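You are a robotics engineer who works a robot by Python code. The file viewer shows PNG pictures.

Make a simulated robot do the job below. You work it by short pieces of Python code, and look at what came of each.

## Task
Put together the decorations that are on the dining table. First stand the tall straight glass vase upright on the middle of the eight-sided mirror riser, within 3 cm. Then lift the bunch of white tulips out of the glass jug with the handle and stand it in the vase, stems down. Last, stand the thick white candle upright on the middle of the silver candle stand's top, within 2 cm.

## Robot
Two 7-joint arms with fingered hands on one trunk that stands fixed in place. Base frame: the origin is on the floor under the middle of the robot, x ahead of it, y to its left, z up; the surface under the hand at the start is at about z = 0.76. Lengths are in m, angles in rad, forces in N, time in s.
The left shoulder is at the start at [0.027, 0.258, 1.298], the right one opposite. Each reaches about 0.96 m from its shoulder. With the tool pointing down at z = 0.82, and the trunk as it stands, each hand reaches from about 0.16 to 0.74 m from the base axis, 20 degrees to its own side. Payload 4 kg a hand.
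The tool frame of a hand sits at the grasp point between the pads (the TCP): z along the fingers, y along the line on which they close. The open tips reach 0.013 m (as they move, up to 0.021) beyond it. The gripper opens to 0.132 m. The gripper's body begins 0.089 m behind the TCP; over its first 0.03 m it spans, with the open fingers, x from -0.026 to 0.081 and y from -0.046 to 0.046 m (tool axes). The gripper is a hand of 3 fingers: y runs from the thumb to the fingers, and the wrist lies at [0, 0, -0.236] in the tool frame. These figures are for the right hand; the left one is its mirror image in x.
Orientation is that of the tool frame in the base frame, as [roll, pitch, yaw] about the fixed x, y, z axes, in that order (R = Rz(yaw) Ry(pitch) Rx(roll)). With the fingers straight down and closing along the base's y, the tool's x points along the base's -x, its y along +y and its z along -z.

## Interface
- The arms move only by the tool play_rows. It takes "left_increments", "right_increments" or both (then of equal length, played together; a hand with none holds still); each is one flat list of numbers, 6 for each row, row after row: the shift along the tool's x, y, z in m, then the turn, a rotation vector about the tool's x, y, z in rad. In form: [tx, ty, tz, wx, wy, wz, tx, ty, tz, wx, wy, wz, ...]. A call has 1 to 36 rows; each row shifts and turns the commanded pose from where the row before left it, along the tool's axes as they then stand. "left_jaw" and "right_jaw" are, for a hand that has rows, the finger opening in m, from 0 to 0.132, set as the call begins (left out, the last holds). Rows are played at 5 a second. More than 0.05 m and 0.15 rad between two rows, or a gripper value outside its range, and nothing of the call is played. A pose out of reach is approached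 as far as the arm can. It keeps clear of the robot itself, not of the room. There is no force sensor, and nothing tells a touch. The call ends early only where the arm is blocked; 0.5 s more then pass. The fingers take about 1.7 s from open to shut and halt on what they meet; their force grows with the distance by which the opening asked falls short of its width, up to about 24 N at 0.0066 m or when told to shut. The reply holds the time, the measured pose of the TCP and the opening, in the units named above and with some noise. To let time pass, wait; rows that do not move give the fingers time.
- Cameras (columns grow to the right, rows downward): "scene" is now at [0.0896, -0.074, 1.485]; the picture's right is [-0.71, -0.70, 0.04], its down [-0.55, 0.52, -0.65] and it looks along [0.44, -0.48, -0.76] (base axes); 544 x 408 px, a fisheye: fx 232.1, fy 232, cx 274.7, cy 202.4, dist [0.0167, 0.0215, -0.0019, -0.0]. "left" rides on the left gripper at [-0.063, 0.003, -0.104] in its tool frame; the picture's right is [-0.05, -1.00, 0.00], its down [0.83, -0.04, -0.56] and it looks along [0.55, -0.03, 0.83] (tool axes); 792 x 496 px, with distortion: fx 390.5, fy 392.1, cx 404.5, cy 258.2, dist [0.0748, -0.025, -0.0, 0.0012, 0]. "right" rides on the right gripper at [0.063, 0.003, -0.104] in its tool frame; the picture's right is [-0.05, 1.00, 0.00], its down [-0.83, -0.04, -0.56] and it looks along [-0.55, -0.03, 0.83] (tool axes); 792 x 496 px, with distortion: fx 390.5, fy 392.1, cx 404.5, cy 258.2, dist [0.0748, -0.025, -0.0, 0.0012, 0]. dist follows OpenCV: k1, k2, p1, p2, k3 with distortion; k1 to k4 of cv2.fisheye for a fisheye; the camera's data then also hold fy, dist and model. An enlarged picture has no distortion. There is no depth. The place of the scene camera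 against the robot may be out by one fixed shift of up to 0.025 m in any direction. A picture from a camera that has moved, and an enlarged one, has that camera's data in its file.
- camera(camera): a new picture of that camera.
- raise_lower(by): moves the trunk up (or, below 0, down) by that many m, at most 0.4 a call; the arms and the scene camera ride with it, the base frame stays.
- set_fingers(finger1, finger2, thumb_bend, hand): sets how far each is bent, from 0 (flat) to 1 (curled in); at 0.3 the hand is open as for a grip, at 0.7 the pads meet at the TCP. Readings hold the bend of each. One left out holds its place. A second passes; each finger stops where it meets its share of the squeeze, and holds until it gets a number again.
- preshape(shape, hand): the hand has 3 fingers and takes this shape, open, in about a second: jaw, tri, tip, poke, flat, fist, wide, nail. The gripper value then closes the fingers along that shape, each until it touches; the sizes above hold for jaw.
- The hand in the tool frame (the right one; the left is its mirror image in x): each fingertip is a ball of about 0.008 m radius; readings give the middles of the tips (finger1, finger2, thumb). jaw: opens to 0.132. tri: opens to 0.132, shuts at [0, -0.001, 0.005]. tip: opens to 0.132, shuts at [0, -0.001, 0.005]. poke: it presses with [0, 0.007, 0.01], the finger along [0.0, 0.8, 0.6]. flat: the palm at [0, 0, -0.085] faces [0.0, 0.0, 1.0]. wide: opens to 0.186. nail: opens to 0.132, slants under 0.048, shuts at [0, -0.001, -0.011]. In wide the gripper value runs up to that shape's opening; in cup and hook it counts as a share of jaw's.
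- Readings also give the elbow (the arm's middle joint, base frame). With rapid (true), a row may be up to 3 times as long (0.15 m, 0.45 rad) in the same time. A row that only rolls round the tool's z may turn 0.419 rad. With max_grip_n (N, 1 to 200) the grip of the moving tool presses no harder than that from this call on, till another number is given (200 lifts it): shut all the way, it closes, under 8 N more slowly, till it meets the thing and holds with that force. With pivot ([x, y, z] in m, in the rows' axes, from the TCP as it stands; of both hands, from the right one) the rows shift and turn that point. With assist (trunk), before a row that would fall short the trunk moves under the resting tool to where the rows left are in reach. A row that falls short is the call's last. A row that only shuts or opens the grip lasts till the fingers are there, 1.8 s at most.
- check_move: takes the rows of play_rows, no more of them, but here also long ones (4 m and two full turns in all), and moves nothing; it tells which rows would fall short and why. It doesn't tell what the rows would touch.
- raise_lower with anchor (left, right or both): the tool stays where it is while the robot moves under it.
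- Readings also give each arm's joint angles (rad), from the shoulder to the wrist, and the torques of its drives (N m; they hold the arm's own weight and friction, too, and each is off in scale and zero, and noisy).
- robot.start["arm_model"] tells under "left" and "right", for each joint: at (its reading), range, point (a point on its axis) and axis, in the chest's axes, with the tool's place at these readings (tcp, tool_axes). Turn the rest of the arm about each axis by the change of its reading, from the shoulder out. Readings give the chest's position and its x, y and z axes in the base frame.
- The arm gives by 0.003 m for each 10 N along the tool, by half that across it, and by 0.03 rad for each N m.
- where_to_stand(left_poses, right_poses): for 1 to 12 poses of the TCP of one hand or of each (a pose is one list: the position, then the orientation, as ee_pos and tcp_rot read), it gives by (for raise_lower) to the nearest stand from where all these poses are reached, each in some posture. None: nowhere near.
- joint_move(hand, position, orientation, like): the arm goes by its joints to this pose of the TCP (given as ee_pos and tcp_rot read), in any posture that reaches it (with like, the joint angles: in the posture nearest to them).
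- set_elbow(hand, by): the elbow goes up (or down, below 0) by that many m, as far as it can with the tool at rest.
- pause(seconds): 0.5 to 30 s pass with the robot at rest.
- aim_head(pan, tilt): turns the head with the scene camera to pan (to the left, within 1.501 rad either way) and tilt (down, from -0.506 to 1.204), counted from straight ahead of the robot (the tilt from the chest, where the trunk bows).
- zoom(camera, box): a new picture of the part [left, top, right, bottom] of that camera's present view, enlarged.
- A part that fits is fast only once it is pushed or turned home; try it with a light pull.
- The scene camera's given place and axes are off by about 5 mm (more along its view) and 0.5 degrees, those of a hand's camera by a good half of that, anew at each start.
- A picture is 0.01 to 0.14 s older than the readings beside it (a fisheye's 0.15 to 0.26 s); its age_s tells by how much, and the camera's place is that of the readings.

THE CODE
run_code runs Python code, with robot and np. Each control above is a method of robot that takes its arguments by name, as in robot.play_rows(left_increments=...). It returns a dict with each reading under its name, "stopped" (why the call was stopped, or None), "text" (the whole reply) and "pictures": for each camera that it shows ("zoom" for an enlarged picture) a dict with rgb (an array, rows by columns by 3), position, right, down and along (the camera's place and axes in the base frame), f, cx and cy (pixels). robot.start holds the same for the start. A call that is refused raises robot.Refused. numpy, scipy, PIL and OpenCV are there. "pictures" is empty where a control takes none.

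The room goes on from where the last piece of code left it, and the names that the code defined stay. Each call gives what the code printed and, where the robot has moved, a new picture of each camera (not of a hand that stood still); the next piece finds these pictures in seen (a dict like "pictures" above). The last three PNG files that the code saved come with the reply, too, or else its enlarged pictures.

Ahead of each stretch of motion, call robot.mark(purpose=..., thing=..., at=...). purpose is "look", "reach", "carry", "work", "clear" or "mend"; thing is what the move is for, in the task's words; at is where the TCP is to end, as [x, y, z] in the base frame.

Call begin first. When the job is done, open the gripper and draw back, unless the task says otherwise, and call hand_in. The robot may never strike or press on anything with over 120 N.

Request:
begin()

```text
The code runs in /workdir/runs/start0.
t: 0.0
left_ee_pos: [0.4094, -0.0676, 1.2419]
left_tcp_rot: [3.142, 0.0, -3.14]
left_gripper_width: 0.132
left_shape: jaw
left_bend: [0.3, 0.3, 0.3]
left_fingertips: [[-0.0115, 0.074, 0.0057], [0.0116, 0.0744, 0.0052], [0.0002, -0.0745, 0.0037]]
left_joint angles: [1.772, 0.171, -1.283, 1.477, -1.447, 1.892, -0.222]
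left_joint torques: [19.84, 0.75, 7.71, -1.72, 0.84, 0.16, -0.2]
left_elbow: [0.3632, 0.2866, 1.3582]
right_ee_pos: [0.3882, -0.5848, 1.1959]
right_tcp_rot: [3.141, -0.003, 3.141]
right_gripper_width: 0.132
right_shape: jaw
right_bend: [0.3, 0.3, 0.3]
right_fingertips: [[0.0122, 0.0728, 0.0046], [-0.0123, 0.0737, 0.005], [0.0003, -0.0752, 0.0039]]
right_joint angles: [0.428, 1.953, -0.372, 1.599, -1.216, 1.592, 1.461]
right_joint torques: [5.68, 14.98, 10.74, -2.45, 0.89, 0.38, 0.05]
right_elbow: [0.0136, -0.5771, 1.4167]
trunk travel left (down, up): [-0.325, 0.137]
chest position: [-0.0098, -0.004, 1.2979]
chest axes: [[0.9986, 0.0003, -0.0521], [-0.0002, 1.0, 0.0024], [0.0521, -0.0024, 0.9986]]
head pan, tilt: [-0.791, 0.82]
at 0 s; pictures: scene, right, left
```

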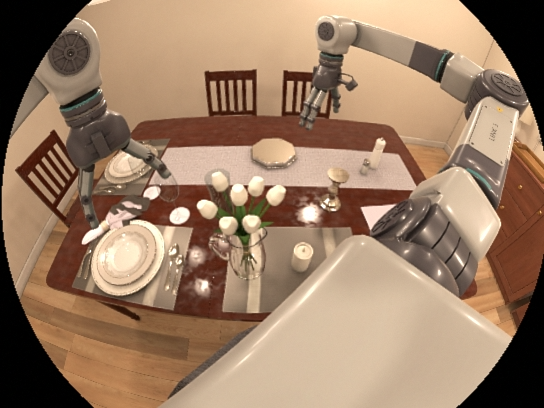

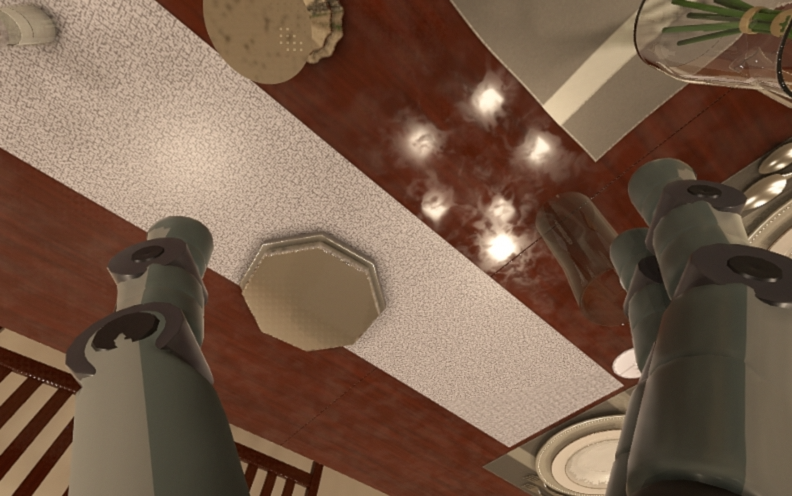

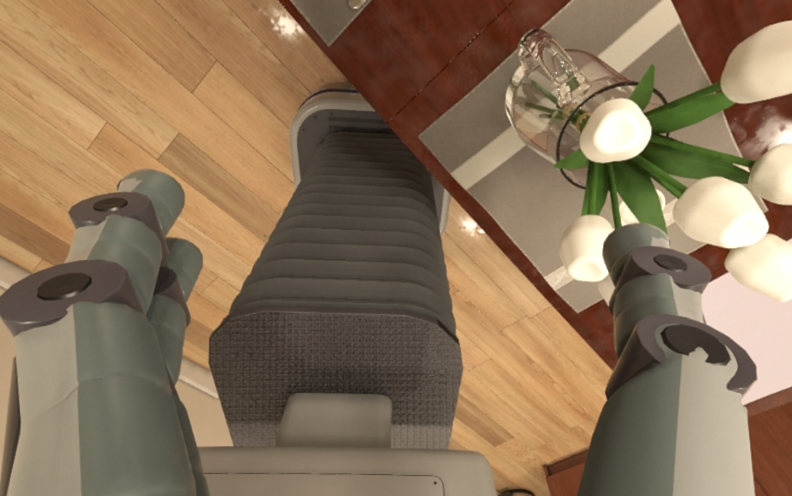

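```python
print(robot.start.keys())
for k,v in robot.start['pictures'].items():
    print(k,{a:b for a,b in v.items() if a!='rgb'})
print(robot.start['arm_model'])
z=robot.zoom(camera='scene',box=[130,130,300,300])
z2=robot.zoom(camera='scene',box=[240,120,410,290])
print(z['text'])
for k,v in z['pictures'].items():
    print(k,{a:(b if a!='rgb' else b.shape) for a,b in v.items()})
```

```text
dict_keys(['stopped', 'text', 't', 'left_ee_pos', 'left_tcp_rot', 'left_gripper_width', 'left_shape', 'left_bend', 'left_fingertips', 'left_joint angles', 'left_joint torques', 'left_elbow', 'right_ee_pos', 'right_tcp_rot', 'right_gripper_width', 'right_shape', 'right_bend', 'right_fingertips', 'right_joint angles', 'right_joint torques', 'right_elbow', 'trunk travel left (down, up)', 'chest position', 'chest axes', 'head pan, tilt', 'pictures', 'arm_model'])
scene {'position': array([ 0.0896, -0.074 ,  1.485 ]), 'right': array([-0.7103, -0.703 ,  0.0354]), 'down': array([-0.549 ,  0.5218, -0.653 ]), 'along': array([ 0.4406, -0.4832, -0.7566]), 'f': 232.1, 'cx': 274.7, 'cy': 202.4, 'fy': 232.0, 'dist': array([ 0.0167,  0.0215, -0.0019, -0.    ]), 'model': 'fisheye', 'age_s': 0.23}
right {'position': array([ 0.3261, -0.5819,  1.3003]), 'right': array([0.0525, 0.9986, 0.0021]), 'down': array([ 0.8313, -0.0449,  0.554 ]), 'along': array([ 0.5535, -0.0273, -0.8325]), 'f': 390.5, 'cx': 404.5, 'cy': 258.2, 'fy': 392.1, 'dist': array([ 0.0748, -0.025 , -0.    ,  0.0012,  0.    ]), 'model': 'radial', 'age_s': 0.029}
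left {'position': array([ 0.4705, -0.0647,  1.3453]), 'right': array([ 5.340e-02, -9.985e-01,  1.000e-04]), 'down': array([-0.8309, -0.0443,  0.5547]), 'along': array([-0.5539, -0.0298, -0.8321]), 'f': 390.5, 'cx': 404.5, 'cy': 258.2, 'fy': 392.1, 'dist': array([ 0.0748, -0.025 , -0.    ,  0.0012,  0.    ]), 'model': 'radial', 'age_s': 0.019}
{'left': {'at': [1.77186, 0.17104, -1.28212, 1.47725, -1.44618, 1.89194, -0.22096], 'range': [[-1.15192, 2.96706], [-0.40143, 2.56563], [-2.56563, 2.56563], [0.03491, 2.51327], [-2.86234, 2.86234], [-2.00713, 2.00713], [-3.00197, 3.00197]], 'point': [[0.0366, 0.1877, 0.0003], [0.0366, 0.2613, 0.0001], [0.135, 0.2787, 0.0204], [0.3676, 0.2895, 0.0776], [0.4205, 0.1875, 0.1224], [0.4056, -0.0608, 0.2029], [0.4086, -0.0611, 0.148]], 'axis': [[-0.0001, -1.0, 0.0024], [-0.2023, 0.0024, 0.9793], [-0.9651, -0.1705, -0.1989], [0.2413, -0.2828, -0.9283], [-0.1918, 0.9238, -0.3312], [0.9739, 0.2208, 0.052], [-0.0544, 0.0051, 0.9985]], 'slides': [False, False, False, False, False, False, False], 'tcp': [0.4184, -0.062, -0.0331], 'tool_axes': [[-0.9985, -0.0017, -0.0544], [-0.0015, 1.0, -0.0052], [0.0544, -0.0051, -0.9985]]}, 'right': {'at': [0.42743, 1.95285, -0.37106, 1.5989, -1.21719, 1.59087, 1.46119], 'range': [[-1.15192, 2.96706], [-0.40143, 2.56563], [-2.56563, 2.56563], [0.03491, 2.51327], [-2.86234, 2.86234], [-2.00713, 2.00713], [-3.00197, 3.00197]], 'point': [[0.0366, -0.1815, 0.0012], [0.0366, -0.2551, 0.0014], [0.0207, -0.3495, 0.0361], [0.0149, -0.5742, 0.1198], [0.129, -0.6165, 0.1394], [0.3871, -0.5794, 0.1581], [0.39, -0.5796, 0.1031]], 'axis': [[-0.0001, -1.0, 0.0024], [-0.909, -0.0009, -0.4168], [-0.1555, -0.9271, 0.3411], [-0.0307, 0.3496, 0.9364], [0.9913, -0.109, 0.0732], [0.1091, 0.994, 0.0022], [0.0531, -0.0036, -0.9986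]], 'slides': [False, False, False, False, False, False, False], 'tcp': [0.3997, -0.5802, -0.078], 'tool_axes': [[-0.9986, -0.0004, -0.0531], [-0.0002, 1.0, -0.0036], [0.0531, -0.0036, -0.9986]]}}
2.66 times; it has an f, cx and cy of its own
zoom {'position': array([ 0.0896, -0.074 ,  1.485 ]), 'right': array([-0.7103, -0.703 ,  0.0354]), 'down': array([-0.549 ,  0.5218, -0.653 ]), 'along': array([ 0.4406, -0.4832, -0.7566]), 'f': 618.1, 'cx': 470.3, 'cy': 227.5, 'age_s': 0.23, 'rgb': (544, 544, 3)}
at 0 s; pictures: 002_zoom.png, 003_zoom.png
```

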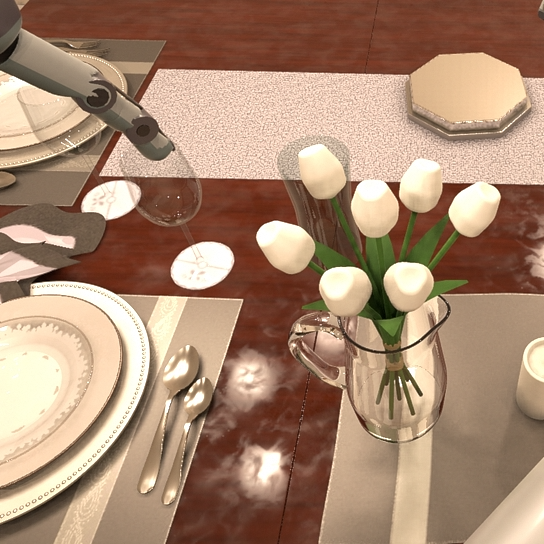

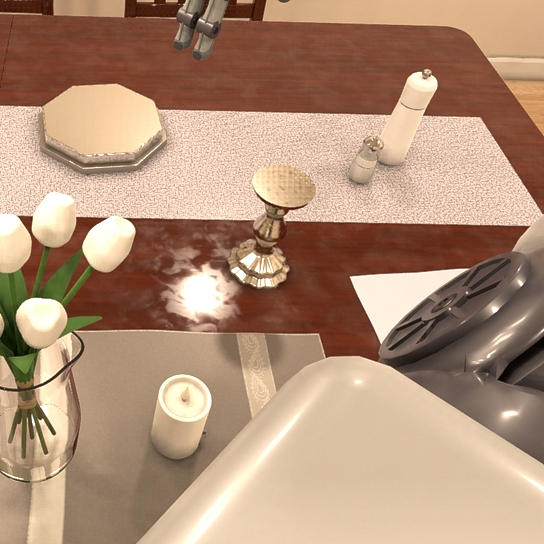

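```python
import cv2, math
from PIL import Image
from scipy.spatial.transform import Rotation as Rot
np.set_printoptions(precision=4,suppress=True)
P={}
def ray(p,u,v):
    m=p.get('model',None)
    pt=np.array([[[u,v]]],float)
    K=np.array([[p['f'],0,p['cx']],[0,p.get('fy',p['f']),p['cy']],[0,0,1]])
    if m=='fisheye':
        q=cv2.fisheye.undistortPoints(pt,K,np.array(p['dist'],float))[0,0]
    elif m=='radial':
        q=cv2.undistortPoints(pt,K,np.array(p['dist'],float))[0,0]
    else:
        q=[(u-p['cx'])/p['f'],(v-p['cy'])/p['f']]
    d=p['right']*q[0]+p['down']*q[1]+p['along']
    return np.array(p['position']),d/np.linalg.norm(d)
def onz(p,u,v,z):
    o,d=ray(p,u,v); return o+d*(z-o[2])/d[2]
def proj(p,X):
    X=np.atleast_2d(np.array(X,float))-p['position']
    c=np.stack([X@p['right'],X@p['down'],X@p['along']],1)
    K=np.array([[p['f'],0,p['cx']],[0,p.get('fy',p['f']),p['cy']],[0,0,1]])
    m=p.get('model',None)
    if m=='fisheye':
        return cv2.fisheye.projectPoints(c[:,None,:],np.zeros(3),np.zeros(3),K,np.array(p['dist'],float))[0][:,0]
    d=np.array(p['dist'],float) if m=='radial' else np.zeros(5)
    return cv2.projectPoints(c,np.zeros(3),np.zeros(3),K,d)[0][:,0]
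def tri(*obs):
    A=np.zeros((3,3));b=np.zeros(3);rs=[]
    for p,u,v in obs:
        o,d=ray(p,u,v);M=np.eye(3)-np.outer(d,d);A+=M;b+=M@o;rs.append((o,M))
    X=np.linalg.solve(A,b)
    return X,[round(float(np.linalg.norm(M@(X-o))),4) for o,M in rs]
def Z(name,cam,box):
    P[name]=robot.zoom(camera=cam,box=box)['pictures']['zoom']; return P[name]
P['s0']=robot.start['pictures']['scene'];P['r0']=robot.start['pictures']['right'];P['l0']=robot.start['pictures']['left']
P['sA']=z['pictures']['zoom'];P['sB']=z2['pictures']['zoom']
Z('sV','scene',[185,160,265,240]);Z('rV','right',[490,160,690,360]);Z('rR','right',[220,200,410,370])
```

```text
at 0 s; pictures: 004_zoom.png, 005_zoom.png, 006_zoom.png
```

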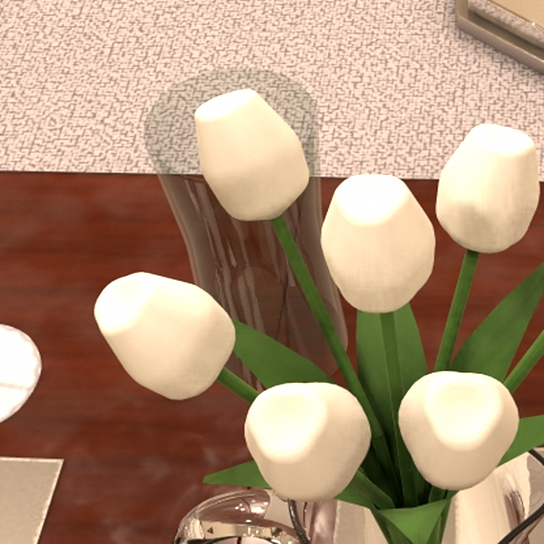

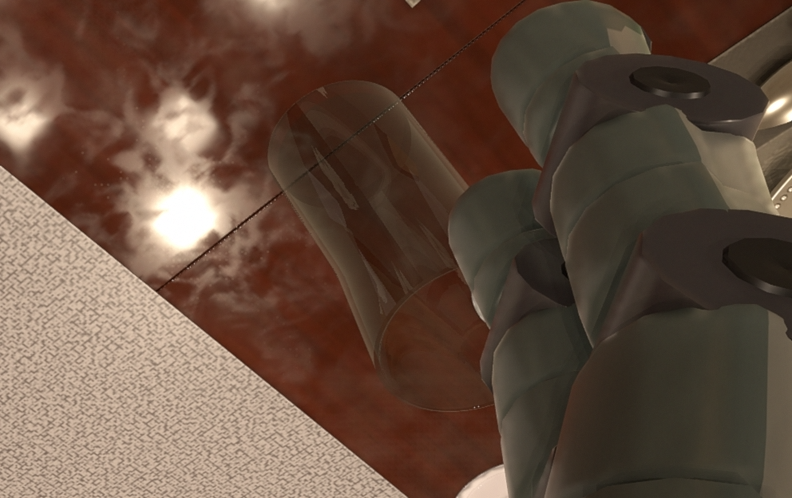

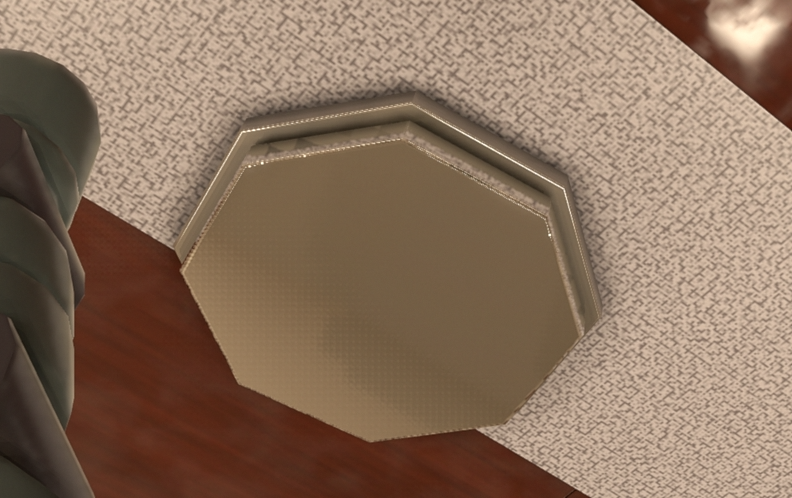

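```python
Z('sR','scene',[240,125,310,195]);Z('sS','scene',[303,155,373,225]);Z('sC','scene',[268,222,338,292])
```

```text
at 0 s; pictures: 007_zoom.png, 008_zoom.png, 009_zoom.png
```

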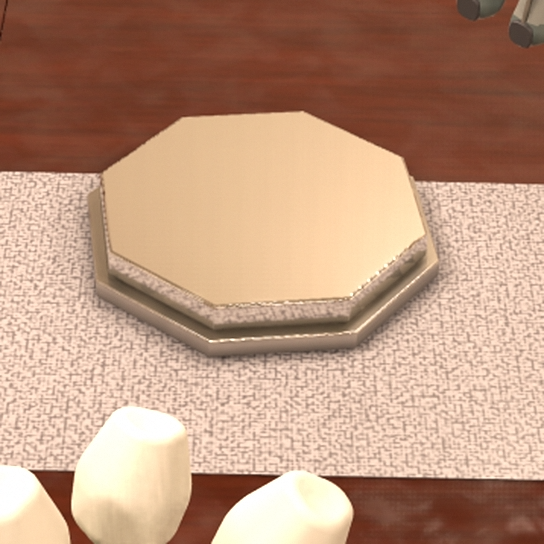

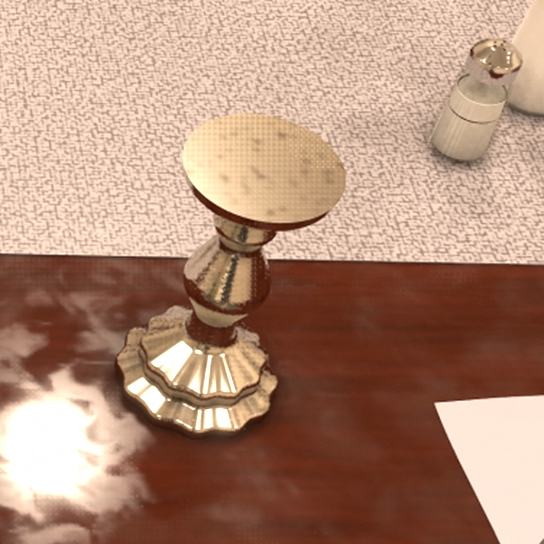

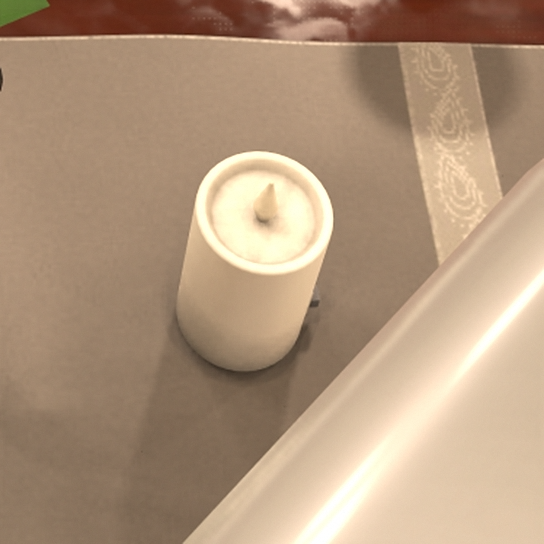

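```python
Z('lJ','left',[490,10,792,310]);Z('rJ','right',[612,0,792,120]);Z('sJ','scene',[190,165,310,285])
```

```text
at 0 s; pictures: 010_zoom.png, 011_zoom.png, 012_zoom.png
```

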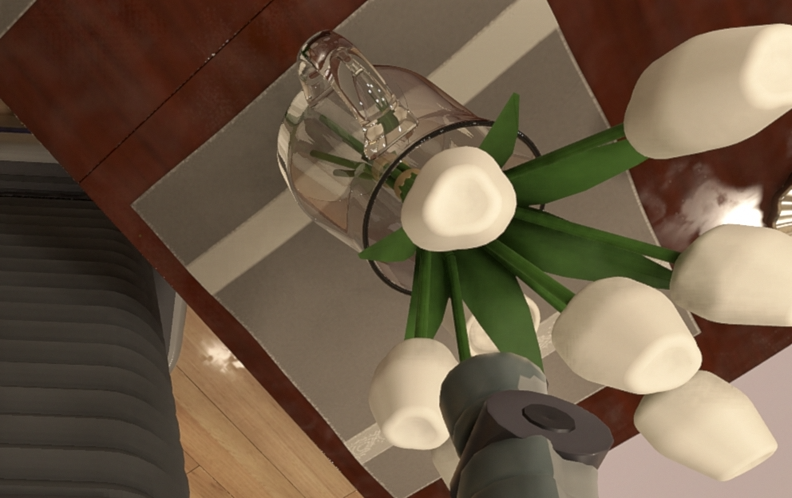

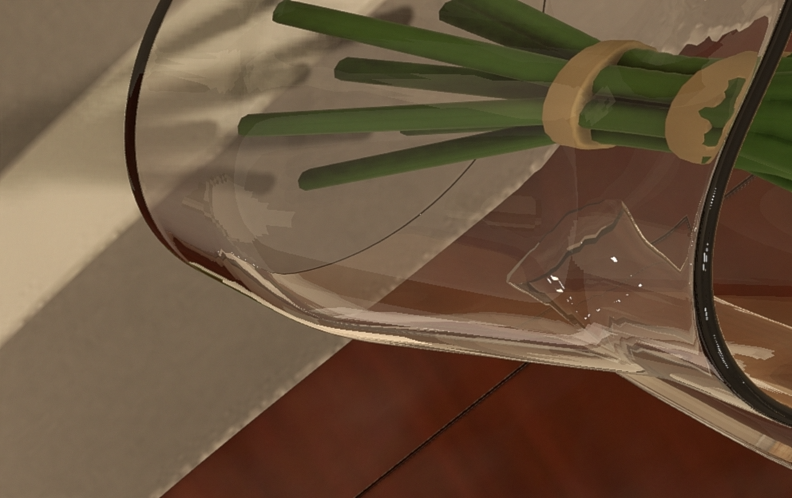

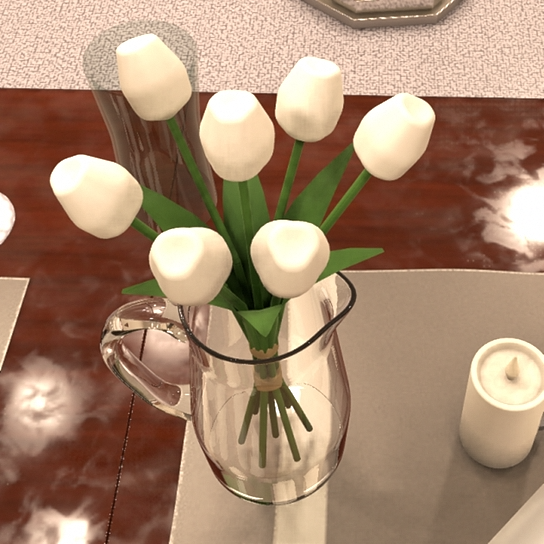

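```python
a=[(182,118),(304,111),(404,157),(425,236),(354,297),(216,305),(112,251),(101,174)]
b=[(407,140),(548,215),(584,335),(504,423),(371,442),(238,383),(183,270),(247,166)]
A=np.array([onz(P['sR'],*q,0.79) for q in a]);B=np.array([onz(P['rR'],*q,0.79) for q in b])
print(A,B,A.mean(0),B.mean(0))
pairs=[]
for i,q in enumerate(a):
    j=np.argmin(np.linalg.norm((B-B.mean(0))-(A[i]-A.mean(0)),axis=1))
    pairs.append(((P['sR'],*q),(P['rR'],*b[j])))
    print(i,j,tri(*pairs[-1]))
print('runner',tri((P['sA'],100,175),(P['r0'],623,388)),tri((P['sA'],145,69),(P['r0'],510,446)))
print('mat far left',tri((P['r0'],596,161),(P['l0'],667,0)))
print('mat near left',tri((P['s0'],223,311),(P['lJ'],131,205)))
print('mat far right',tri((P['sB'],319,334),(P['lJ'],700,332)))
Z('rS','right',[190,0,360,110]);Z('rM','right',[430,0,660,180]);Z('sM','scene',[170,230,290,330])
```

```text
[[ 0.8501 -0.79    0.79  ]
 [ 0.7984 -0.8598  0.79  ]
 [ 0.7133 -0.8711  0.79  ]
 [ 0.6451 -0.8154  0.79  ]
 [ 0.6345 -0.7353  0.79  ]
 [ 0.6881 -0.666   0.79  ]
 [ 0.7722 -0.6544  0.79  ]
 [ 0.8391 -0.7044  0.79  ]] [[ 0.6391 -0.7277  0.79  ]
 [ 0.6911 -0.6593  0.79  ]
 [ 0.7786 -0.6473  0.79  ]
 [ 0.8482 -0.7033  0.79  ]
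 [ 0.8604 -0.7889  0.79  ]
 [ 0.8056 -0.8595  0.79  ]
 [ 0.718  -0.8684  0.79  ]
 [ 0.6506 -0.815   0.79  ]] [ 0.7426 -0.762   0.79  ] [ 0.749  -0.7587  0.79  ]
0 4 (array([ 0.8478, -0.7853,  0.797 ]), [0.0036, 0.0036])
1 5 (array([ 0.7976, -0.8564,  0.7946]), [0.0027, 0.0027])
2 6 (array([ 0.7103, -0.8644,  0.7966]), [0.0022, 0.0022])
3 7 (array([ 0.6469, -0.8144,  0.7915]), [0.0024, 0.0024])
4 0 (array([ 0.6285, -0.7246,  0.8019]), [0.0028, 0.0028])
5 1 (array([ 0.6817, -0.658 ,  0.8   ]), [0.0018, 0.0018])
6 2 (array([ 0.7647, -0.6459,  0.8016]), [0.0028, 0.0028])
7 3 (array([ 0.8385, -0.7018,  0.795 ]), [0.0033, 0.0033])
runner (array([ 1.0022, -0.18  ,  0.772 ]), [0.0072, 0.0072]) (array([ 1.2492, -0.3738,  0.7481]), [0.0008, 0.0008])
mat far left (array([ 0.4897, -0.3526,  0.8321]), [0.0192, 0.0192])
mat near left (array([ 0.3033, -0.0982,  0.7785]), [0.0049, 0.0049])
mat far right (array([ 0.2089, -0.6502,  0.771 ]), [0.0017, 0.0017])
at 0 s; pictures: 013_zoom.png, 014_zoom.png, 015_zoom.png
```

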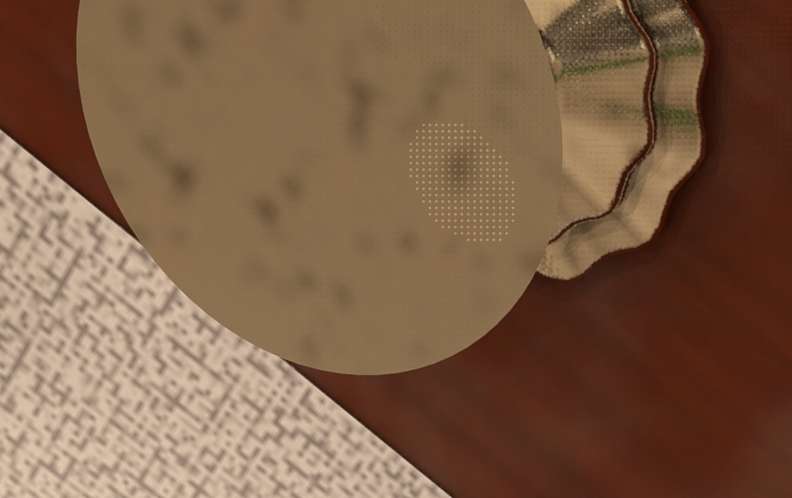

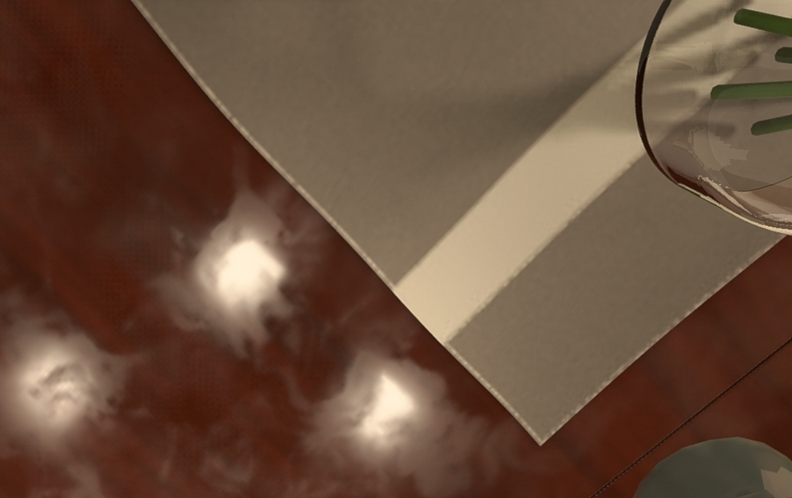

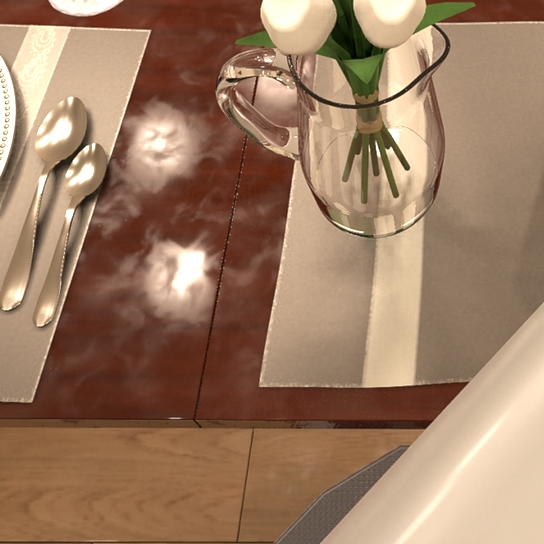

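```python
def Rm(rpy): return Rot.from_euler('xyz',rpy).as_matrix()
S=robot.start
tips={}
for h in ['left','right']:
    R=Rm(S[h+'_tcp_rot']);tips[h]=np.array(S[h+'_ee_pos'])+np.array(S[h+'_fingertips'])@R.T
    print(h,tips[h],proj(P['s0'],tips[h]))
from PIL import ImageDraw
def mark(p,pts,name,col=(255,0,0),r=3,lines=None):
    im=Image.fromarray(np.array(p['rgb']).astype(np.uint8));d=ImageDraw.Draw(im)
    for u,v in proj(p,pts):
        d.ellipse([u-r,v-r,u+r,v+r],outline=col)
    im.save(name)
Z('sTr','scene',[285,75,355,145]);Z('sTl','scene',[75,140,185,250])
mark(P['sTr'],tips['right'],'a.png');mark(P['sTl'],tips['left'],'b.png')
print(proj(P['sTr'],tips['right']),proj(P['sTl'],tips['left']))
```

```text
left [[ 0.4208  0.0064  1.2362]
 [ 0.3977  0.0068  1.2367]
 [ 0.4093 -0.1421  1.2382]] [[ 87.112  216.5158]
 [ 89.6702 225.2732]
 [163.1269 172.7794]]
right [[ 0.376  -0.512   1.1914]
 [ 0.4005 -0.5111  1.1909]
 [ 0.3878 -0.66    1.192 ]] [[312.0123 125.4542]
 [304.2837 121.9819]
 [338.6864 108.6388]]
[[194.7803 409.6908]
 [145.0866 387.2446]
 [380.9224 280.1742]] [[ 98.5638 359.8261]
 [111.9749 393.9883]
 [459.5824 203.3813]]
at 0 s; pictures: a.png, b.png
```

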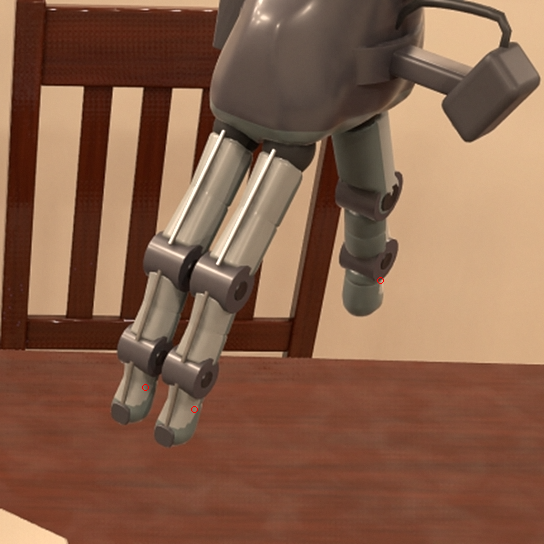

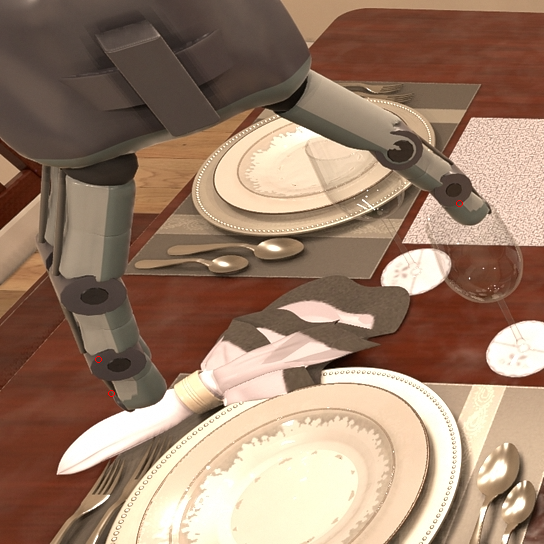

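```python
from scipy.optimize import least_squares
def adj(p,dx,w):
    q=dict(p);R=Rot.from_rotvec(w).as_matrix()
    q['position']=p['position']+dx
    for k in('right','down','along'): q[k]=R@p[k]
    return q
feat=[]  # (kind, obs)
for (pa,pb),i in zip(pairs,range(8)):
    feat.append(('riser',[('sR',)+pa[1:],('rR',)+pb[1:]]))
feat+= [('tab',[('sM',260,386),('lJ',131,205)]),('tab',[('sB',319,334),('lJ',700,332)]),
 ('tab',[('sA',100,175),('r0',623,388)]),('tab',[('sA',145,69),('r0',510,446)]),
 ('tab',[('sM',362,386),('lJ',186,268)]),('tab',[('sM',417,384),('lJ',213,294)]),
 ('tab',[('rM',396,288),('lJ',559,28)]),
 ('free',[('sM',195,420),('lJ',80,181)]),
]
known=[('sTr',177,428,tips['right'][0]),('sTr',130,406,tips['right'][1]),('sTr',362,299,tips['right'][2]),('sTl',146,392,tips['left'][1]),('sTl',472,208,tips['left'][2])]
X0=[tri(*[(P[n],u,v) for n,u,v in o])[0] for k,o in feat]
def cams(x):
    return {'s':(x[0:3],x[3:6]),'r':(x[6:9],x[9:12]),'l':(x[12:15],x[15:18])}
def res(x,pr=False):
    c=cams(x);r=[];zt,zr=x[18:20]
    r+=list(x[0:3]/0.015)+list(x[3:6]/0.007)
    for o in(6,12): r+=list(x[o:o+3]/0.003)+list(x[o+3:o+6]/0.006)
    r.append((zt-0.762)/0.01)
    for i,(k,o) in enumerate(feat):
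        X=x[20+3*i:23+3*i]
        if k=='tab': r.append((X[2]-zt)/0.002)
        if k=='riser': r.append((X[2]-zr)/0.001)
        for n,u,v in o:
            q=adj(P[n],*c[n[0]]);e=(proj(q,X)[0]-[u,v])/q['f']/0.002
            r+=list(e)
            if pr: print(k,n,X,e)
    for n,u,v,X in known:
        q=adj(P[n],*c[n[0]]);e=(proj(q,X)[0]-[u,v])/q['f']/0.005;r+=list(e)
        if pr: print(n,e)
    return np.array(r)
x0=np.concatenate([np.zeros(18),[0.76,0.79],np.ravel(X0)])
sol=least_squares(res,x0,loss='soft_l1');x=sol.x
print(cams(x),x[18:20]);res(x,True);CAL=cams(x)
print('riser centre',x[20:44].reshape(8,3).mean(0))
```

```text
{'s': (array([-0.0096,  0.0058,  0.0127]), array([-0.0004, -0.0023, -0.0001])), 'r': (array([-0.0036, -0.0007, -0.0002]), array([-0.0044, -0.0005,  0.0035])), 'l': (array([0.0019, 0.0004, 0.0019]), array([-0.0055, -0.0015, -0.0021]))} [0.7663 0.8063]
riser sR [ 0.8413 -0.7838  0.8062] [-0.0421 -0.2859]
riser rR [ 0.8413 -0.7838  0.8062] [ 0.0402 -0.133 ]
riser sR [ 0.7888 -0.8527  0.8063] [-0.0453 -0.0678]
riser rR [ 0.7888 -0.8527  0.8063] [-0.0046 -0.0452]
riser sR [ 0.7037 -0.8618  0.8064] [-0.5339  0.2502]
riser rR [ 0.7037 -0.8618  0.8064] [-0.2307 -0.0879]
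riser sR [ 0.6378 -0.8097  0.8062] [-0.2525 -0.8111]
riser rR [ 0.6378 -0.8097  0.8062] [ 0.0421 -0.3237]
riser sR [ 0.626  -0.7254  0.8064] [-1.2144  0.1669]
riser rR [ 0.626  -0.7254  0.8064] [-0.3547 -0.2509]
riser sR [ 0.6769 -0.6586  0.8063] [0.3554 0.369 ]
riser rR [ 0.6769 -0.6586  0.8063] [0.0609 0.2817]
riser sR [ 0.7614 -0.6468  0.8063] [0.0536 0.3181]
riser rR [ 0.7614 -0.6468  0.8063] [-0.0478  0.145 ]
riser sR [ 0.8296 -0.7003  0.8061] [ 0.7914 -0.4594]
riser rR [ 0.8296 -0.7003  0.8061] [0.4181 0.1305]
tab sM [ 0.3021 -0.0965  0.7667] [0.0371 0.2676]
tab lJ [ 0.3021 -0.0965  0.7667] [ 0.1584 -0.1857]
tab sB [ 0.2052 -0.6612  0.7656] [-0.5109  0.0522]
tab lJ [ 0.2052 -0.6612  0.7656] [0.1922 0.4453]
tab sA [ 1.0101 -0.1756  0.7673] [-1.0349 -0.4579]
tab r0 [ 1.0101 -0.1756  0.7673] [-0.4243 -1.2303]
tab sA [ 1.226  -0.3781  0.7648] [6.4481 0.4246]
tab r0 [ 1.226  -0.3781  0.7648] [0.7447 2.6501]
tab sM [ 0.2481 -0.1504  0.7674] [0.5107 0.3395]
tab lJ [ 0.2481 -0.1504  0.7674] [-0.0676 -0.6321]
tab sM [ 0.2219 -0.1798  0.7657] [-0.5935  0.097 ]
tab lJ [ 0.2219 -0.1798  0.7657] [0.4481 0.356 ]
tab rM [ 0.4517 -0.4118  0.7664] [-0.0507 -0.0102]
tab lJ [ 0.4517 -0.4118  0.7664] [-0.0502 -0.0214]
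free sM [ 0.3186 -0.0506  0.7613] [ 0.5647 -0.3799]
free lJ [ 0.3186 -0.0506  0.7613] [-0.7766 -0.0158]
sTr [ 0.5062 -0.1931]
sTr [ 0.3624 -0.1903]
sTr [ 0.2127 -0.0517]
sTl [-0.1334 -0.2582]
sTl [-0.2956  0.448 ]
riser centre [ 0.7332 -0.7549  0.8063]
at 0 s; pictures: none, as the robot has not moved
```

```python
def C(n): return adj(P[n],*CAL[n[0]])
ZT=0.766
def circ_fit(obs,z0,zfix=False,pr=True):
    # obs: list of (name,[(u,v)...]) on a horizontal circle
    pts=np.array([onz(C(n),u,v,z0) for n,l in obs for u,v in l]);c=pts.mean(0)
    def f(x):
        z=z0 if zfix else x[3]
        return [np.hypot(*(onz(C(n),u,v,z)[:2]-x[:2]))-x[2] for n,l in obs for u,v in l]
    s=least_squares(f,[c[0],c[1],0.04]+([] if zfix else [z0]))
    if pr: print(s.x,'rms',np.sqrt(np.mean(s.fun**2)))
    return s.x
print('vase rim');vr=circ_fit([('sV',[(144,125),(160,91),(200,73),(245,68),(290,79),(317,110)]),('rV',[(376,360),(385,385),(410,405),(445,411),(480,407),(384,325),(405,296),(440,274)])],0.95)
print('vase base');vb=circ_fit([('rV',[(268,152),(280,118),(310,92),(350,80),(385,88),(402,100),(273,175)])],ZT,True)
print('stand top');st=circ_fit([('sS',[(183,155),(200,124),(245,114),(300,124),(340,155),(345,182),(325,213),(280,223),(225,208),(193,182)]),('rS',[(77,45),(90,140),(135,240),(200,310),(285,359),(370,375),(460,354),(535,275),(562,160),(550,60),(526,0),(80,0)])],0.93)
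print('stand base');circ_fit([('sS',[(117,362),(130,395),(165,424),(200,436),(235,432),(270,408),(279,380)])],ZT+0.003,True)
print('candle base');cb=circ_fit([('sC',[(177,312),(185,340),(210,362),(245,371),(280,361),(298,339)])],ZT+0.002,True)
for zz in (0.86,0.87,0.88,0.89):
    print(zz);circ_fit([('sC',[(195,205),(208,171),(258,151),(310,170),(333,215),(320,254),(270,275),(215,252)])],zz,True)
print('jug rim');jr=circ_fit([('sJ',[(180,315),(190,338),(215,355),(250,362),(285,355)]),('lJ',[(364,235),(372,195),(400,155),(440,130),(480,121),(520,133),(540,153),(375,270),(405,291)])],0.95)
print('jug base');circ_fit([('sJ',[(215,470),(240,495),(275,503),(310,492),(335,468)])],ZT+0.004,True)
heads={'A':((153,78),(705,95)),'B':((237,135),(627,335)),'C':((310,100),(740,275)),'D':((394,137),(707,425)),'E':((96,195),(458,198)),'F':((189,265),(412,393))}
sh=[(153,78),(237,135),(310,100),(394,137),(96,195),(189,265),(290,258)]
lh=[(705,95),(627,335),(740,275),(707,425),(458,198),(412,393),(470,455)]
for a in sh:
    print(a,sorted([(tri((C('sJ'),*a),(C('lJ'),*b))[1][0],b,tri((C('sJ'),*a),(C('lJ'),*b))[0].round(3).tolist()) for b in lh])[:2])
print('band low',tri((C('sJ'),268,382),(C('rJ'),585,95)),tri((C('sJ'),268,382),(C('rJ'),585,95),(C('lJ'),397,180)))
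print('band up',tri((C('sJ'),264,353),(C('rJ'),712,105)))
ss=[(242,443),(263,465),(297,459),(310,429),(276,438),(255,415)];rr=[(240,125),(302,181),(275,12),(338,69),(443,12),(402,132)]
for a in ss:
    print(a,sorted([(tri((C('sJ'),*a),(C('rJ'),*b))[1][0],b,tri((C('sJ'),*a),(C('rJ'),*b))[0].round(3).tolist()) for b in rr])[:3])
print('wine glass feet',onz(C('sA'),202,265,ZT),onz(C('sA'),111,199,ZT))
print('salt',onz(C('sB'),360,176,ZT),'mill',onz(C('sB'),391,157,ZT))
```

```text
vase rim
[ 0.616  -0.3533  0.0466  0.9536] rms 0.00182233188045834
vase base
[ 0.6158 -0.3556  0.0422] rms 0.0003443167938230034
stand top
[ 0.3401 -0.6998  0.0418  0.9356] rms 0.0005701957973240895
stand base
[ 0.3399 -0.7031  0.0475] rms 0.0007300689039390771
candle base
[ 0.2468 -0.3967  0.0301] rms 0.00027410870178016963
0.86
[ 0.2485 -0.3986  0.0302] rms 0.00013182549866650126
0.87
[ 0.2459 -0.3934  0.0297] rms 0.00012975819999250953
0.88
[ 0.2432 -0.3882  0.0292] rms 0.00012769090131850217
0.89
[ 0.2406 -0.383   0.0287] rms 0.00012562360264450328
jug rim
[ 0.3674 -0.2651  0.0488  0.9769] rms 0.0003542899595254127
jug base
[ 0.367  -0.2679  0.0534] rms 0.0001644090374550874
(153, 78) [(0.0014, (705, 95), [0.448, -0.268, 1.105]), (0.0043, (627, 335), [0.387, -0.233, 1.167])]
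(237, 135) [(0.0002, (627, 335), [0.368, -0.266, 1.124]), (0.005, (705, 95), [0.439, -0.318, 1.036])]
(310, 100) [(0.0008, (707, 425), [0.343, -0.295, 1.146]), (0.0014, (740, 275), [0.382, -0.328, 1.094])]
(394, 137) [(0.0004, (740, 275), [0.363, -0.382, 1.04]), (0.0008, (707, 425), [0.32, -0.334, 1.11])]
(96, 195) [(0.0003, (458, 198), [0.407, -0.2, 1.095]), (0.0025, (412, 393), [0.357, -0.178, 1.155])]
(189, 265) [(0.0004, (412, 393), [0.329, -0.202, 1.109]), (0.0036, (458, 198), [0.387, -0.237, 1.02])]
(290, 258) [(0.0011, (470, 455), [0.298, -0.239, 1.109]), (0.0149, (458, 198), [0.374, -0.287, 0.966])]
band low (array([ 0.3668, -0.2661,  0.8613]), [0.0001, 0.0001]) (array([ 0.3631, -0.27  ,  0.8703]), [0.0064, 0.0035, 0.0061])
band up (array([ 0.3669, -0.2667,  0.9005]), [0.0011, 0.0011])
(242, 443) [(0.0001, (402, 132), [0.383, -0.246, 0.767]), (0.0012, (302, 181), [0.397, -0.253, 0.737]), (0.0098, (240, 125), [0.393, -0.26, 0.719])]
(263, 465) [(0.0003, (338, 69), [0.368, -0.252, 0.739]), (0.0013, (443, 12), [0.355, -0.245, 0.769]), (0.0025, (240, 125), [0.383, -0.26, 0.707])]
(297, 459) [(0.0006, (275, 12), [0.353, -0.275, 0.74]), (0.0089, (443, 12), [0.345, -0.261, 0.786]), (0.0109, (338, 69), [0.357, -0.268, 0.758])]
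(310, 429) [(0.0006, (275, 12), [0.353, -0.291, 0.77]), (0.0074, (443, 12), [0.345, -0.277, 0.812]), (0.0092, (338, 69), [0.356, -0.284, 0.787])]
(276, 438) [(0.0006, (338, 69), [0.367, -0.268, 0.767]), (0.0014, (240, 125), [0.381, -0.275, 0.737]), (0.0021, (443, 12), [0.355, -0.261, 0.794])]
(255, 415) [(0.0003, (302, 181), [0.394, -0.269, 0.766]), (0.0015, (402, 132), [0.381, -0.262, 0.794]), (0.0109, (240, 125), [0.391, -0.276, 0.75])]
wine glass feet [ 0.7282 -0.2008  0.766 ] [ 0.9448 -0.1654  0.766 ]
salt [ 0.3382 -1.0103  0.766 ] mill [ 0.3256 -1.1004  0.766 ]
at 0 s; pictures: none, as the robot has not moved
```

```python
def sil(p,u,v,c):
    o,d=ray(p,u,v);t=((np.array(c)-o[:2])@d[:2])/(d[:2]@d[:2]);X=o+t*d
    return round(float(np.hypot(*(X[:2]-c))),4),round(float(X[2]),3)
VC=np.array([0.616,-0.3545])
print([sil(C('rV'),*q,VC) for q in [(273,177),(290,205),(310,237),(330,266),(348,305),(362,335),(375,360)]])
print([sil(C('rV'),*q,VC) for q in [(410,110),(430,137),(450,162),(466,185)]])
print([sil(C('sV'),*q,VC) for q in [(146,140),(160,180),(178,225),(192,270),(200,292)]])
print([sil(C('sV'),*q,VC) for q in [(320,130),(321,190),(325,260),(335,300),(347,335)]])
def side(yaw,pitch,up=1):
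    # fingers along yaw, pitched down; tool x up (camera on top) if up=1
    y=np.radians(yaw);p=np.radians(pitch)
    zt=np.array([np.cos(y)*np.cos(p),np.sin(y)*np.cos(p),-np.sin(p)])
    xt=up*np.array([np.cos(y)*np.sin(p),np.sin(y)*np.sin(p),np.cos(p)])
    return np.stack([xt,np.cross(zt,xt),zt],1)
def pose(p,R): return list(map(float,p))+list(map(float,Rot.from_matrix(R).as_euler('xyz')))
for up in(1,-1):
  for pit in (0,15,30,45):
    print(up,pit,robot.where_to_stand(right_poses=[pose([0.616,-0.355,0.90],side(15,pit,up)),pose([0.733,-0.755,0.94],side(-35,pit,up))])['text'])
  for yaw in (0,30,60,90):
    print(up,'tul',yaw,robot.where_to_stand(right_poses=[pose([0.367,-0.266,1.01],side(yaw,0,up)),pose([0.367,-0.266,1.26],side(yaw,0,up)),pose([0.733,-0.755,1.27],side(-30,0,up)),pose([0.733,-0.755,1.05],side(-30,0,up))])['text'])
```

```text
[(0.0433, 0.764), (0.0427, 0.798), (0.0417, 0.834), (0.0401, 0.864), (0.0419, 0.897), (0.0431, 0.921), (0.0435, 0.94)]
[(0.0415, 0.782), (0.04, 0.813), (0.0392, 0.84), (0.0377, 0.863)]
[(0.0455, 0.957), (0.044, 0.927), (0.0411, 0.891), (0.04, 0.853), (0.0389, 0.833)]
[(0.0443, 0.943), (0.0398, 0.897), (0.0357, 0.838), (0.0377, 0.801), (0.0416, 0.766)]
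solution.py:74: UserWarning: Gimbal lock detected. Setting third angle to zero since it is not possible to uniquely determine all angles.
1 0 by: -0.2
1 15 by: -0.2
1 30 by: -0.3
1 45 by: -0.3
1 tul 0 by: None
1 tul 30 by: None
1 tul 60 by: -0.2
1 tul 90 by: -0.2
-1 0 by: -0.2
-1 15 by: -0.2
-1 30 by: -0.3
-1 45 by: -0.3
-1 tul 0 by: None
-1 tul 30 by: None
-1 tul 60 by: -0.2
-1 tul 90 by: -0.2
at 0 s; pictures: scene
```

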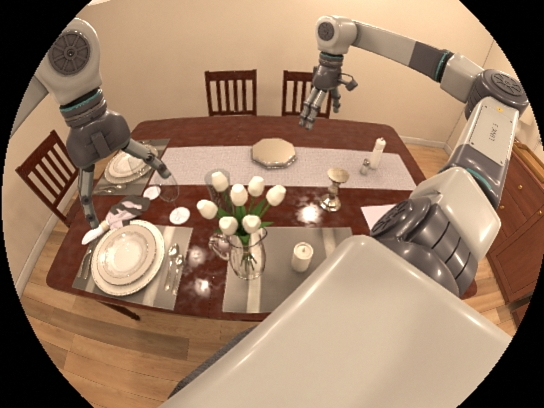

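```python
import warnings,time;warnings.filterwarnings('ignore')
AM=S['arm_model']
def fk(q,h='right',ch=None):
    m=AM[h];R=np.eye(3);t=np.zeros(3);pts=[];ax=[]
    for i in range(7):
        a=np.array(m['axis'][i]);a=a/np.linalg.norm(a);p=np.array(m['point'][i])
        pts.append(R@p+t);ax.append(R@a)
        Ri=Rot.from_rotvec(a*(q[i]-m['at'][i])).as_matrix()
        t=t+R@(p-Ri@p);R=R@Ri
    tcp=R@np.array(m['tcp'])+t;Rt=R@np.array(m['tool_axes']).T
    cp,cR=ch
    return cR@tcp+cp,cR@Rt,np.array(pts)@cR.T+cp,np.array(ax)@cR.T
def chest(r): return np.array(r['chest position']),np.array(r['chest axes']).T
CH0=chest(S)
o=fk(S['right_joint angles'],'right',CH0);print(o[0],S['right_ee_pos'],o[1],o[2],S['right_elbow'])
t0=time.time()
for zz in (1.3,1.0):
  out=[]
  for xx in np.arange(0.92,1.3,0.02):
    r=robot.where_to_stand(right_poses=[pose([xx,-0.258,zz],side(0,1,1))]);out.append((round(xx,2),r['text']))
  print(zz,out)
print(time.time()-t0, r.keys())
```

```text
[ 0.385  -0.5837  1.1978] [0.3882, -0.5848, 1.1959] [[-1.     -0.0005 -0.0003]
 [-0.0005  1.      0.0001]
 [ 0.0003  0.0001 -1.    ]] [[ 0.0268 -0.1855  1.2968]
 [ 0.0269 -0.2591  1.2968]
 [ 0.0128 -0.3536  1.332 ]
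 [ 0.0113 -0.5785  1.4154]
 [ 0.1263 -0.6208  1.4289]
 [ 0.385  -0.5838  1.4342]
 [ 0.385  -0.5838  1.3791]] [0.0136, -0.5771, 1.4167]
1.3 [(np.float64(0.92), 'by: -0.2'), (np.float64(0.94), 'by: -0.2'), (np.float64(0.96), 'by: -0.2'), (np.float64(0.98), 'by: -0.2'), (np.float64(1.0), 'by: None'), (np.float64(1.02), 'by: None'), (np.float64(1.04), 'by: None'), (np.float64(1.06), 'by: None'), (np.float64(1.08), 'by: None'), (np.float64(1.1), 'by: None'), (np.float64(1.12), 'by: None'), (np.float64(1.14), 'by: None'), (np.float64(1.16), 'by: None'), (np.float64(1.18), 'by: None'), (np.float64(1.2), 'by: None'), (np.float64(1.22), 'by: None'), (np.float64(1.24), 'by: None'), (np.float64(1.26), 'by: None'), (np.float64(1.28), 'by: None')]
1.0 [(np.float64(0.92), 'by: -0.2'), (np.float64(0.94), 'by: -0.3'), (np.float64(0.96), 'by: -0.3'), (np.float64(0.98), 'by: -0.3'), (np.float64(1.0), 'by: -0.3'), (np.float64(1.02), 'by: -0.3'), (np.float64(1.04), 'by: -0.3'), (np.float64(1.06), 'by: -0.3'), (np.float64(1.08), 'by: -0.3'), (np.float64(1.1), 'by: None'), (np.float64(1.12), 'by: None'), (np.float64(1.14), 'by: None'), (np.float64(1.16), 'by: None'), (np.float64(1.18), 'by: None'), (np.float64(1.2), 'by: None'), (np.float64(1.22), 'by: None'), (np.float64(1.24), 'by: None'), (np.float64(1.26), 'by: None'), (np.float64(1.28), 'by: None')]
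5.011092185974121 dict_keys(['stopped', 'text', 'by', 'pictures'])
at 0 s; pictures: scene
```

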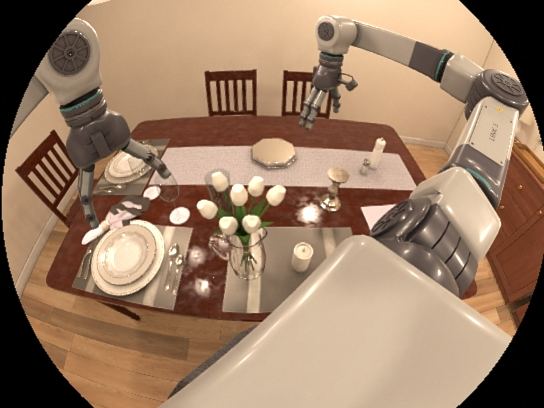

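```python
from scipy.spatial.transform import Slerp
ST=dict(S)
def cur(h='right'): return np.array(ST[h+'_ee_pos']),Rm(ST[h+'_tcp_rot'])
def rows_from(poses,start):
    p0,R0=start;out=[]
    for p,R in poses:
        out+=list(R0.T@(np.array(p)-p0))+list(Rot.from_matrix(R0.T@R).as_rotvec());p0,R0=np.array(p),R
    return [float(v) for v in out]
def chk(poses,h='right',start=None):
    return robot.check_move(**{h+'_increments':rows_from(poses,start or cur(h))})
for tgt in [([0.85,-0.258,1.3],side(0,1,1)),([0.93,-0.258,1.3],side(0,1,1)),([1.0,-0.258,1.3],side(0,1,1)),([0.733,-0.755,0.94],side(-35,15,1)),([0.733,-0.755,0.94],side(-35,1,1)),([0.733,-0.755,1.05],side(-35,1,1)),([0.733,-0.755,1.27],side(-35,1,1))]:
    r=chk([tgt]);print(tgt[0],r['text'])
print(r.keys())
for zz in (1.3,1.1,0.9):
  out=[]
  for xx in np.arange(0.76,1.12,0.02):
    r=robot.where_to_stand(right_poses=[pose([xx,-0.258,zz],side(0,1,1))]);out.append((round(float(xx),2),r['by']))
  print(zz,out)
```

```text
[0.85, -0.258, 1.3] every row is in reach
right fingertips at the last pose, as now bent (base frame): [[0.853, -0.331, 1.314], [0.853, -0.332, 1.29], [0.852, -0.183, 1.302]]
[0.93, -0.258, 1.3] every row is in reach
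right fingertips at the last pose, as now bent (base frame): [[0.933, -0.331, 1.314], [0.933, -0.331, 1.29], [0.932, -0.182, 1.302]]
[1.0, -0.258, 1.3] right hand would fall short: row 1 (row 1: the arm is stretched; short by 0.021 m and 0.087 rad; the last pose is in reach with the trunk moved by -0.1 m; with assist the robot looks for a place from which the rows are in reach)
right fingertips at the last pose, as now bent (base frame): [[1.003, -0.331, 1.315], [1.003, -0.331, 1.291], [1.002, -0.182, 1.303]]
[0.733, -0.755, 0.94] right hand would fall short: row 1 (row 1: joint 3, 5 at its end (1 is at the shoulder); short by 0.031 m and 0.175 rad; another posture of the arm reaches the last pose; with assist the robot looks for a place from which the rows are in reach)
right fingertips at the last pose, as now bent (base frame): [[0.696, -0.82, 0.952], [0.691, -0.816, 0.929], [0.778, -0.695, 0.941]]
[0.733, -0.755, 0.94] right hand would fall short: row 1 (row 1: joint 3, 5 at its end (1 is at the shoulder); short by 0.072 m and 0.436 rad; another posture of the arm reaches the last pose; with assist the robot looks for a place from which the rows are in reach)
right fingertips at the last pose, as now bent (base frame): [[0.694, -0.818, 0.954], [0.694, -0.818, 0.93], [0.778, -0.695, 0.942]]
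[0.733, -0.755, 1.05] right hand would fall short: row 1 (row 1: joint 1, 5 at its end (1 is at the shoulder); short by 0.045 m and 0.279 rad; another posture of the arm reaches the last pose; with assist the robot looks for a place from which the rows are in reach)
right fingertips at the last pose, as now bent (base frame): [[0.694, -0.818, 1.064], [0.693, -0.818, 1.04], [0.778, -0.696, 1.052]]
[0.733, -0.755, 1.27] right hand would fall short: row 1 (row 1: joint 5 at its end (1 is at the shoulder); short by 0.01 m and 0.07 rad; another posture of the arm reaches the last pose; with assist the robot looks for a place from which the rows are in reach)
right fingertips at the last pose, as now bent (base frame): [[0.693, -0.818, 1.284], [0.693, -0.818, 1.26], [0.778, -0.695, 1.272]]
dict_keys(['stopped', 'text', 'right hand would fall short', 'right fingertips at the last pose, as now bent (base frame)', 'pictures'])
1.3 [(0.76, 0.0), (0.78, 0.0), (0.8, 0.0), (0.82, 0.0), (0.84, 0.0), (0.86, -0.1), (0.88, -0.2), (0.9, -0.2), (0.92, -0.2), (0.94, -0.2), (0.96, -0.2), (0.98, -0.2), (1.0, None), (1.02, None), (1.04, None), (1.06, None), (1.08, None), (1.1, None), (1.12, None)]
1.1 [(0.76, 0.0), (0.78, 0.0), (0.8, 0.0), (0.82, -0.1), (0.84, -0.1), (0.86, -0.1), (0.88, -0.2), (0.9, -0.2), (0.92, -0.2), (0.94, -0.3), (0.96, -0.3), (0.98, -0.3), (1.0, -0.3), (1.02, -0.3), (1.04, -0.3), (1.06, -0.3), (1.08, None), (1.1, None), (1.12, None)]
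0.9 [(0.76, -0.1), (0.78, -0.1), (0.8, -0.1), (0.82, -0.2), (0.84, -0.2), (0.86, -0.2), (0.88, -0.2), (0.9, -0.2), (0.92, -0.3), (0.94, -0.3), (0.96, -0.3), (0.98, -0.3), (1.0, -0.3), (1.02, -0.3), (1.04, -0.3), (1.06, -0.3), (1.08, -0.3), (1.1, None), (1.12, None)]
at 0 s; pictures: scene
```

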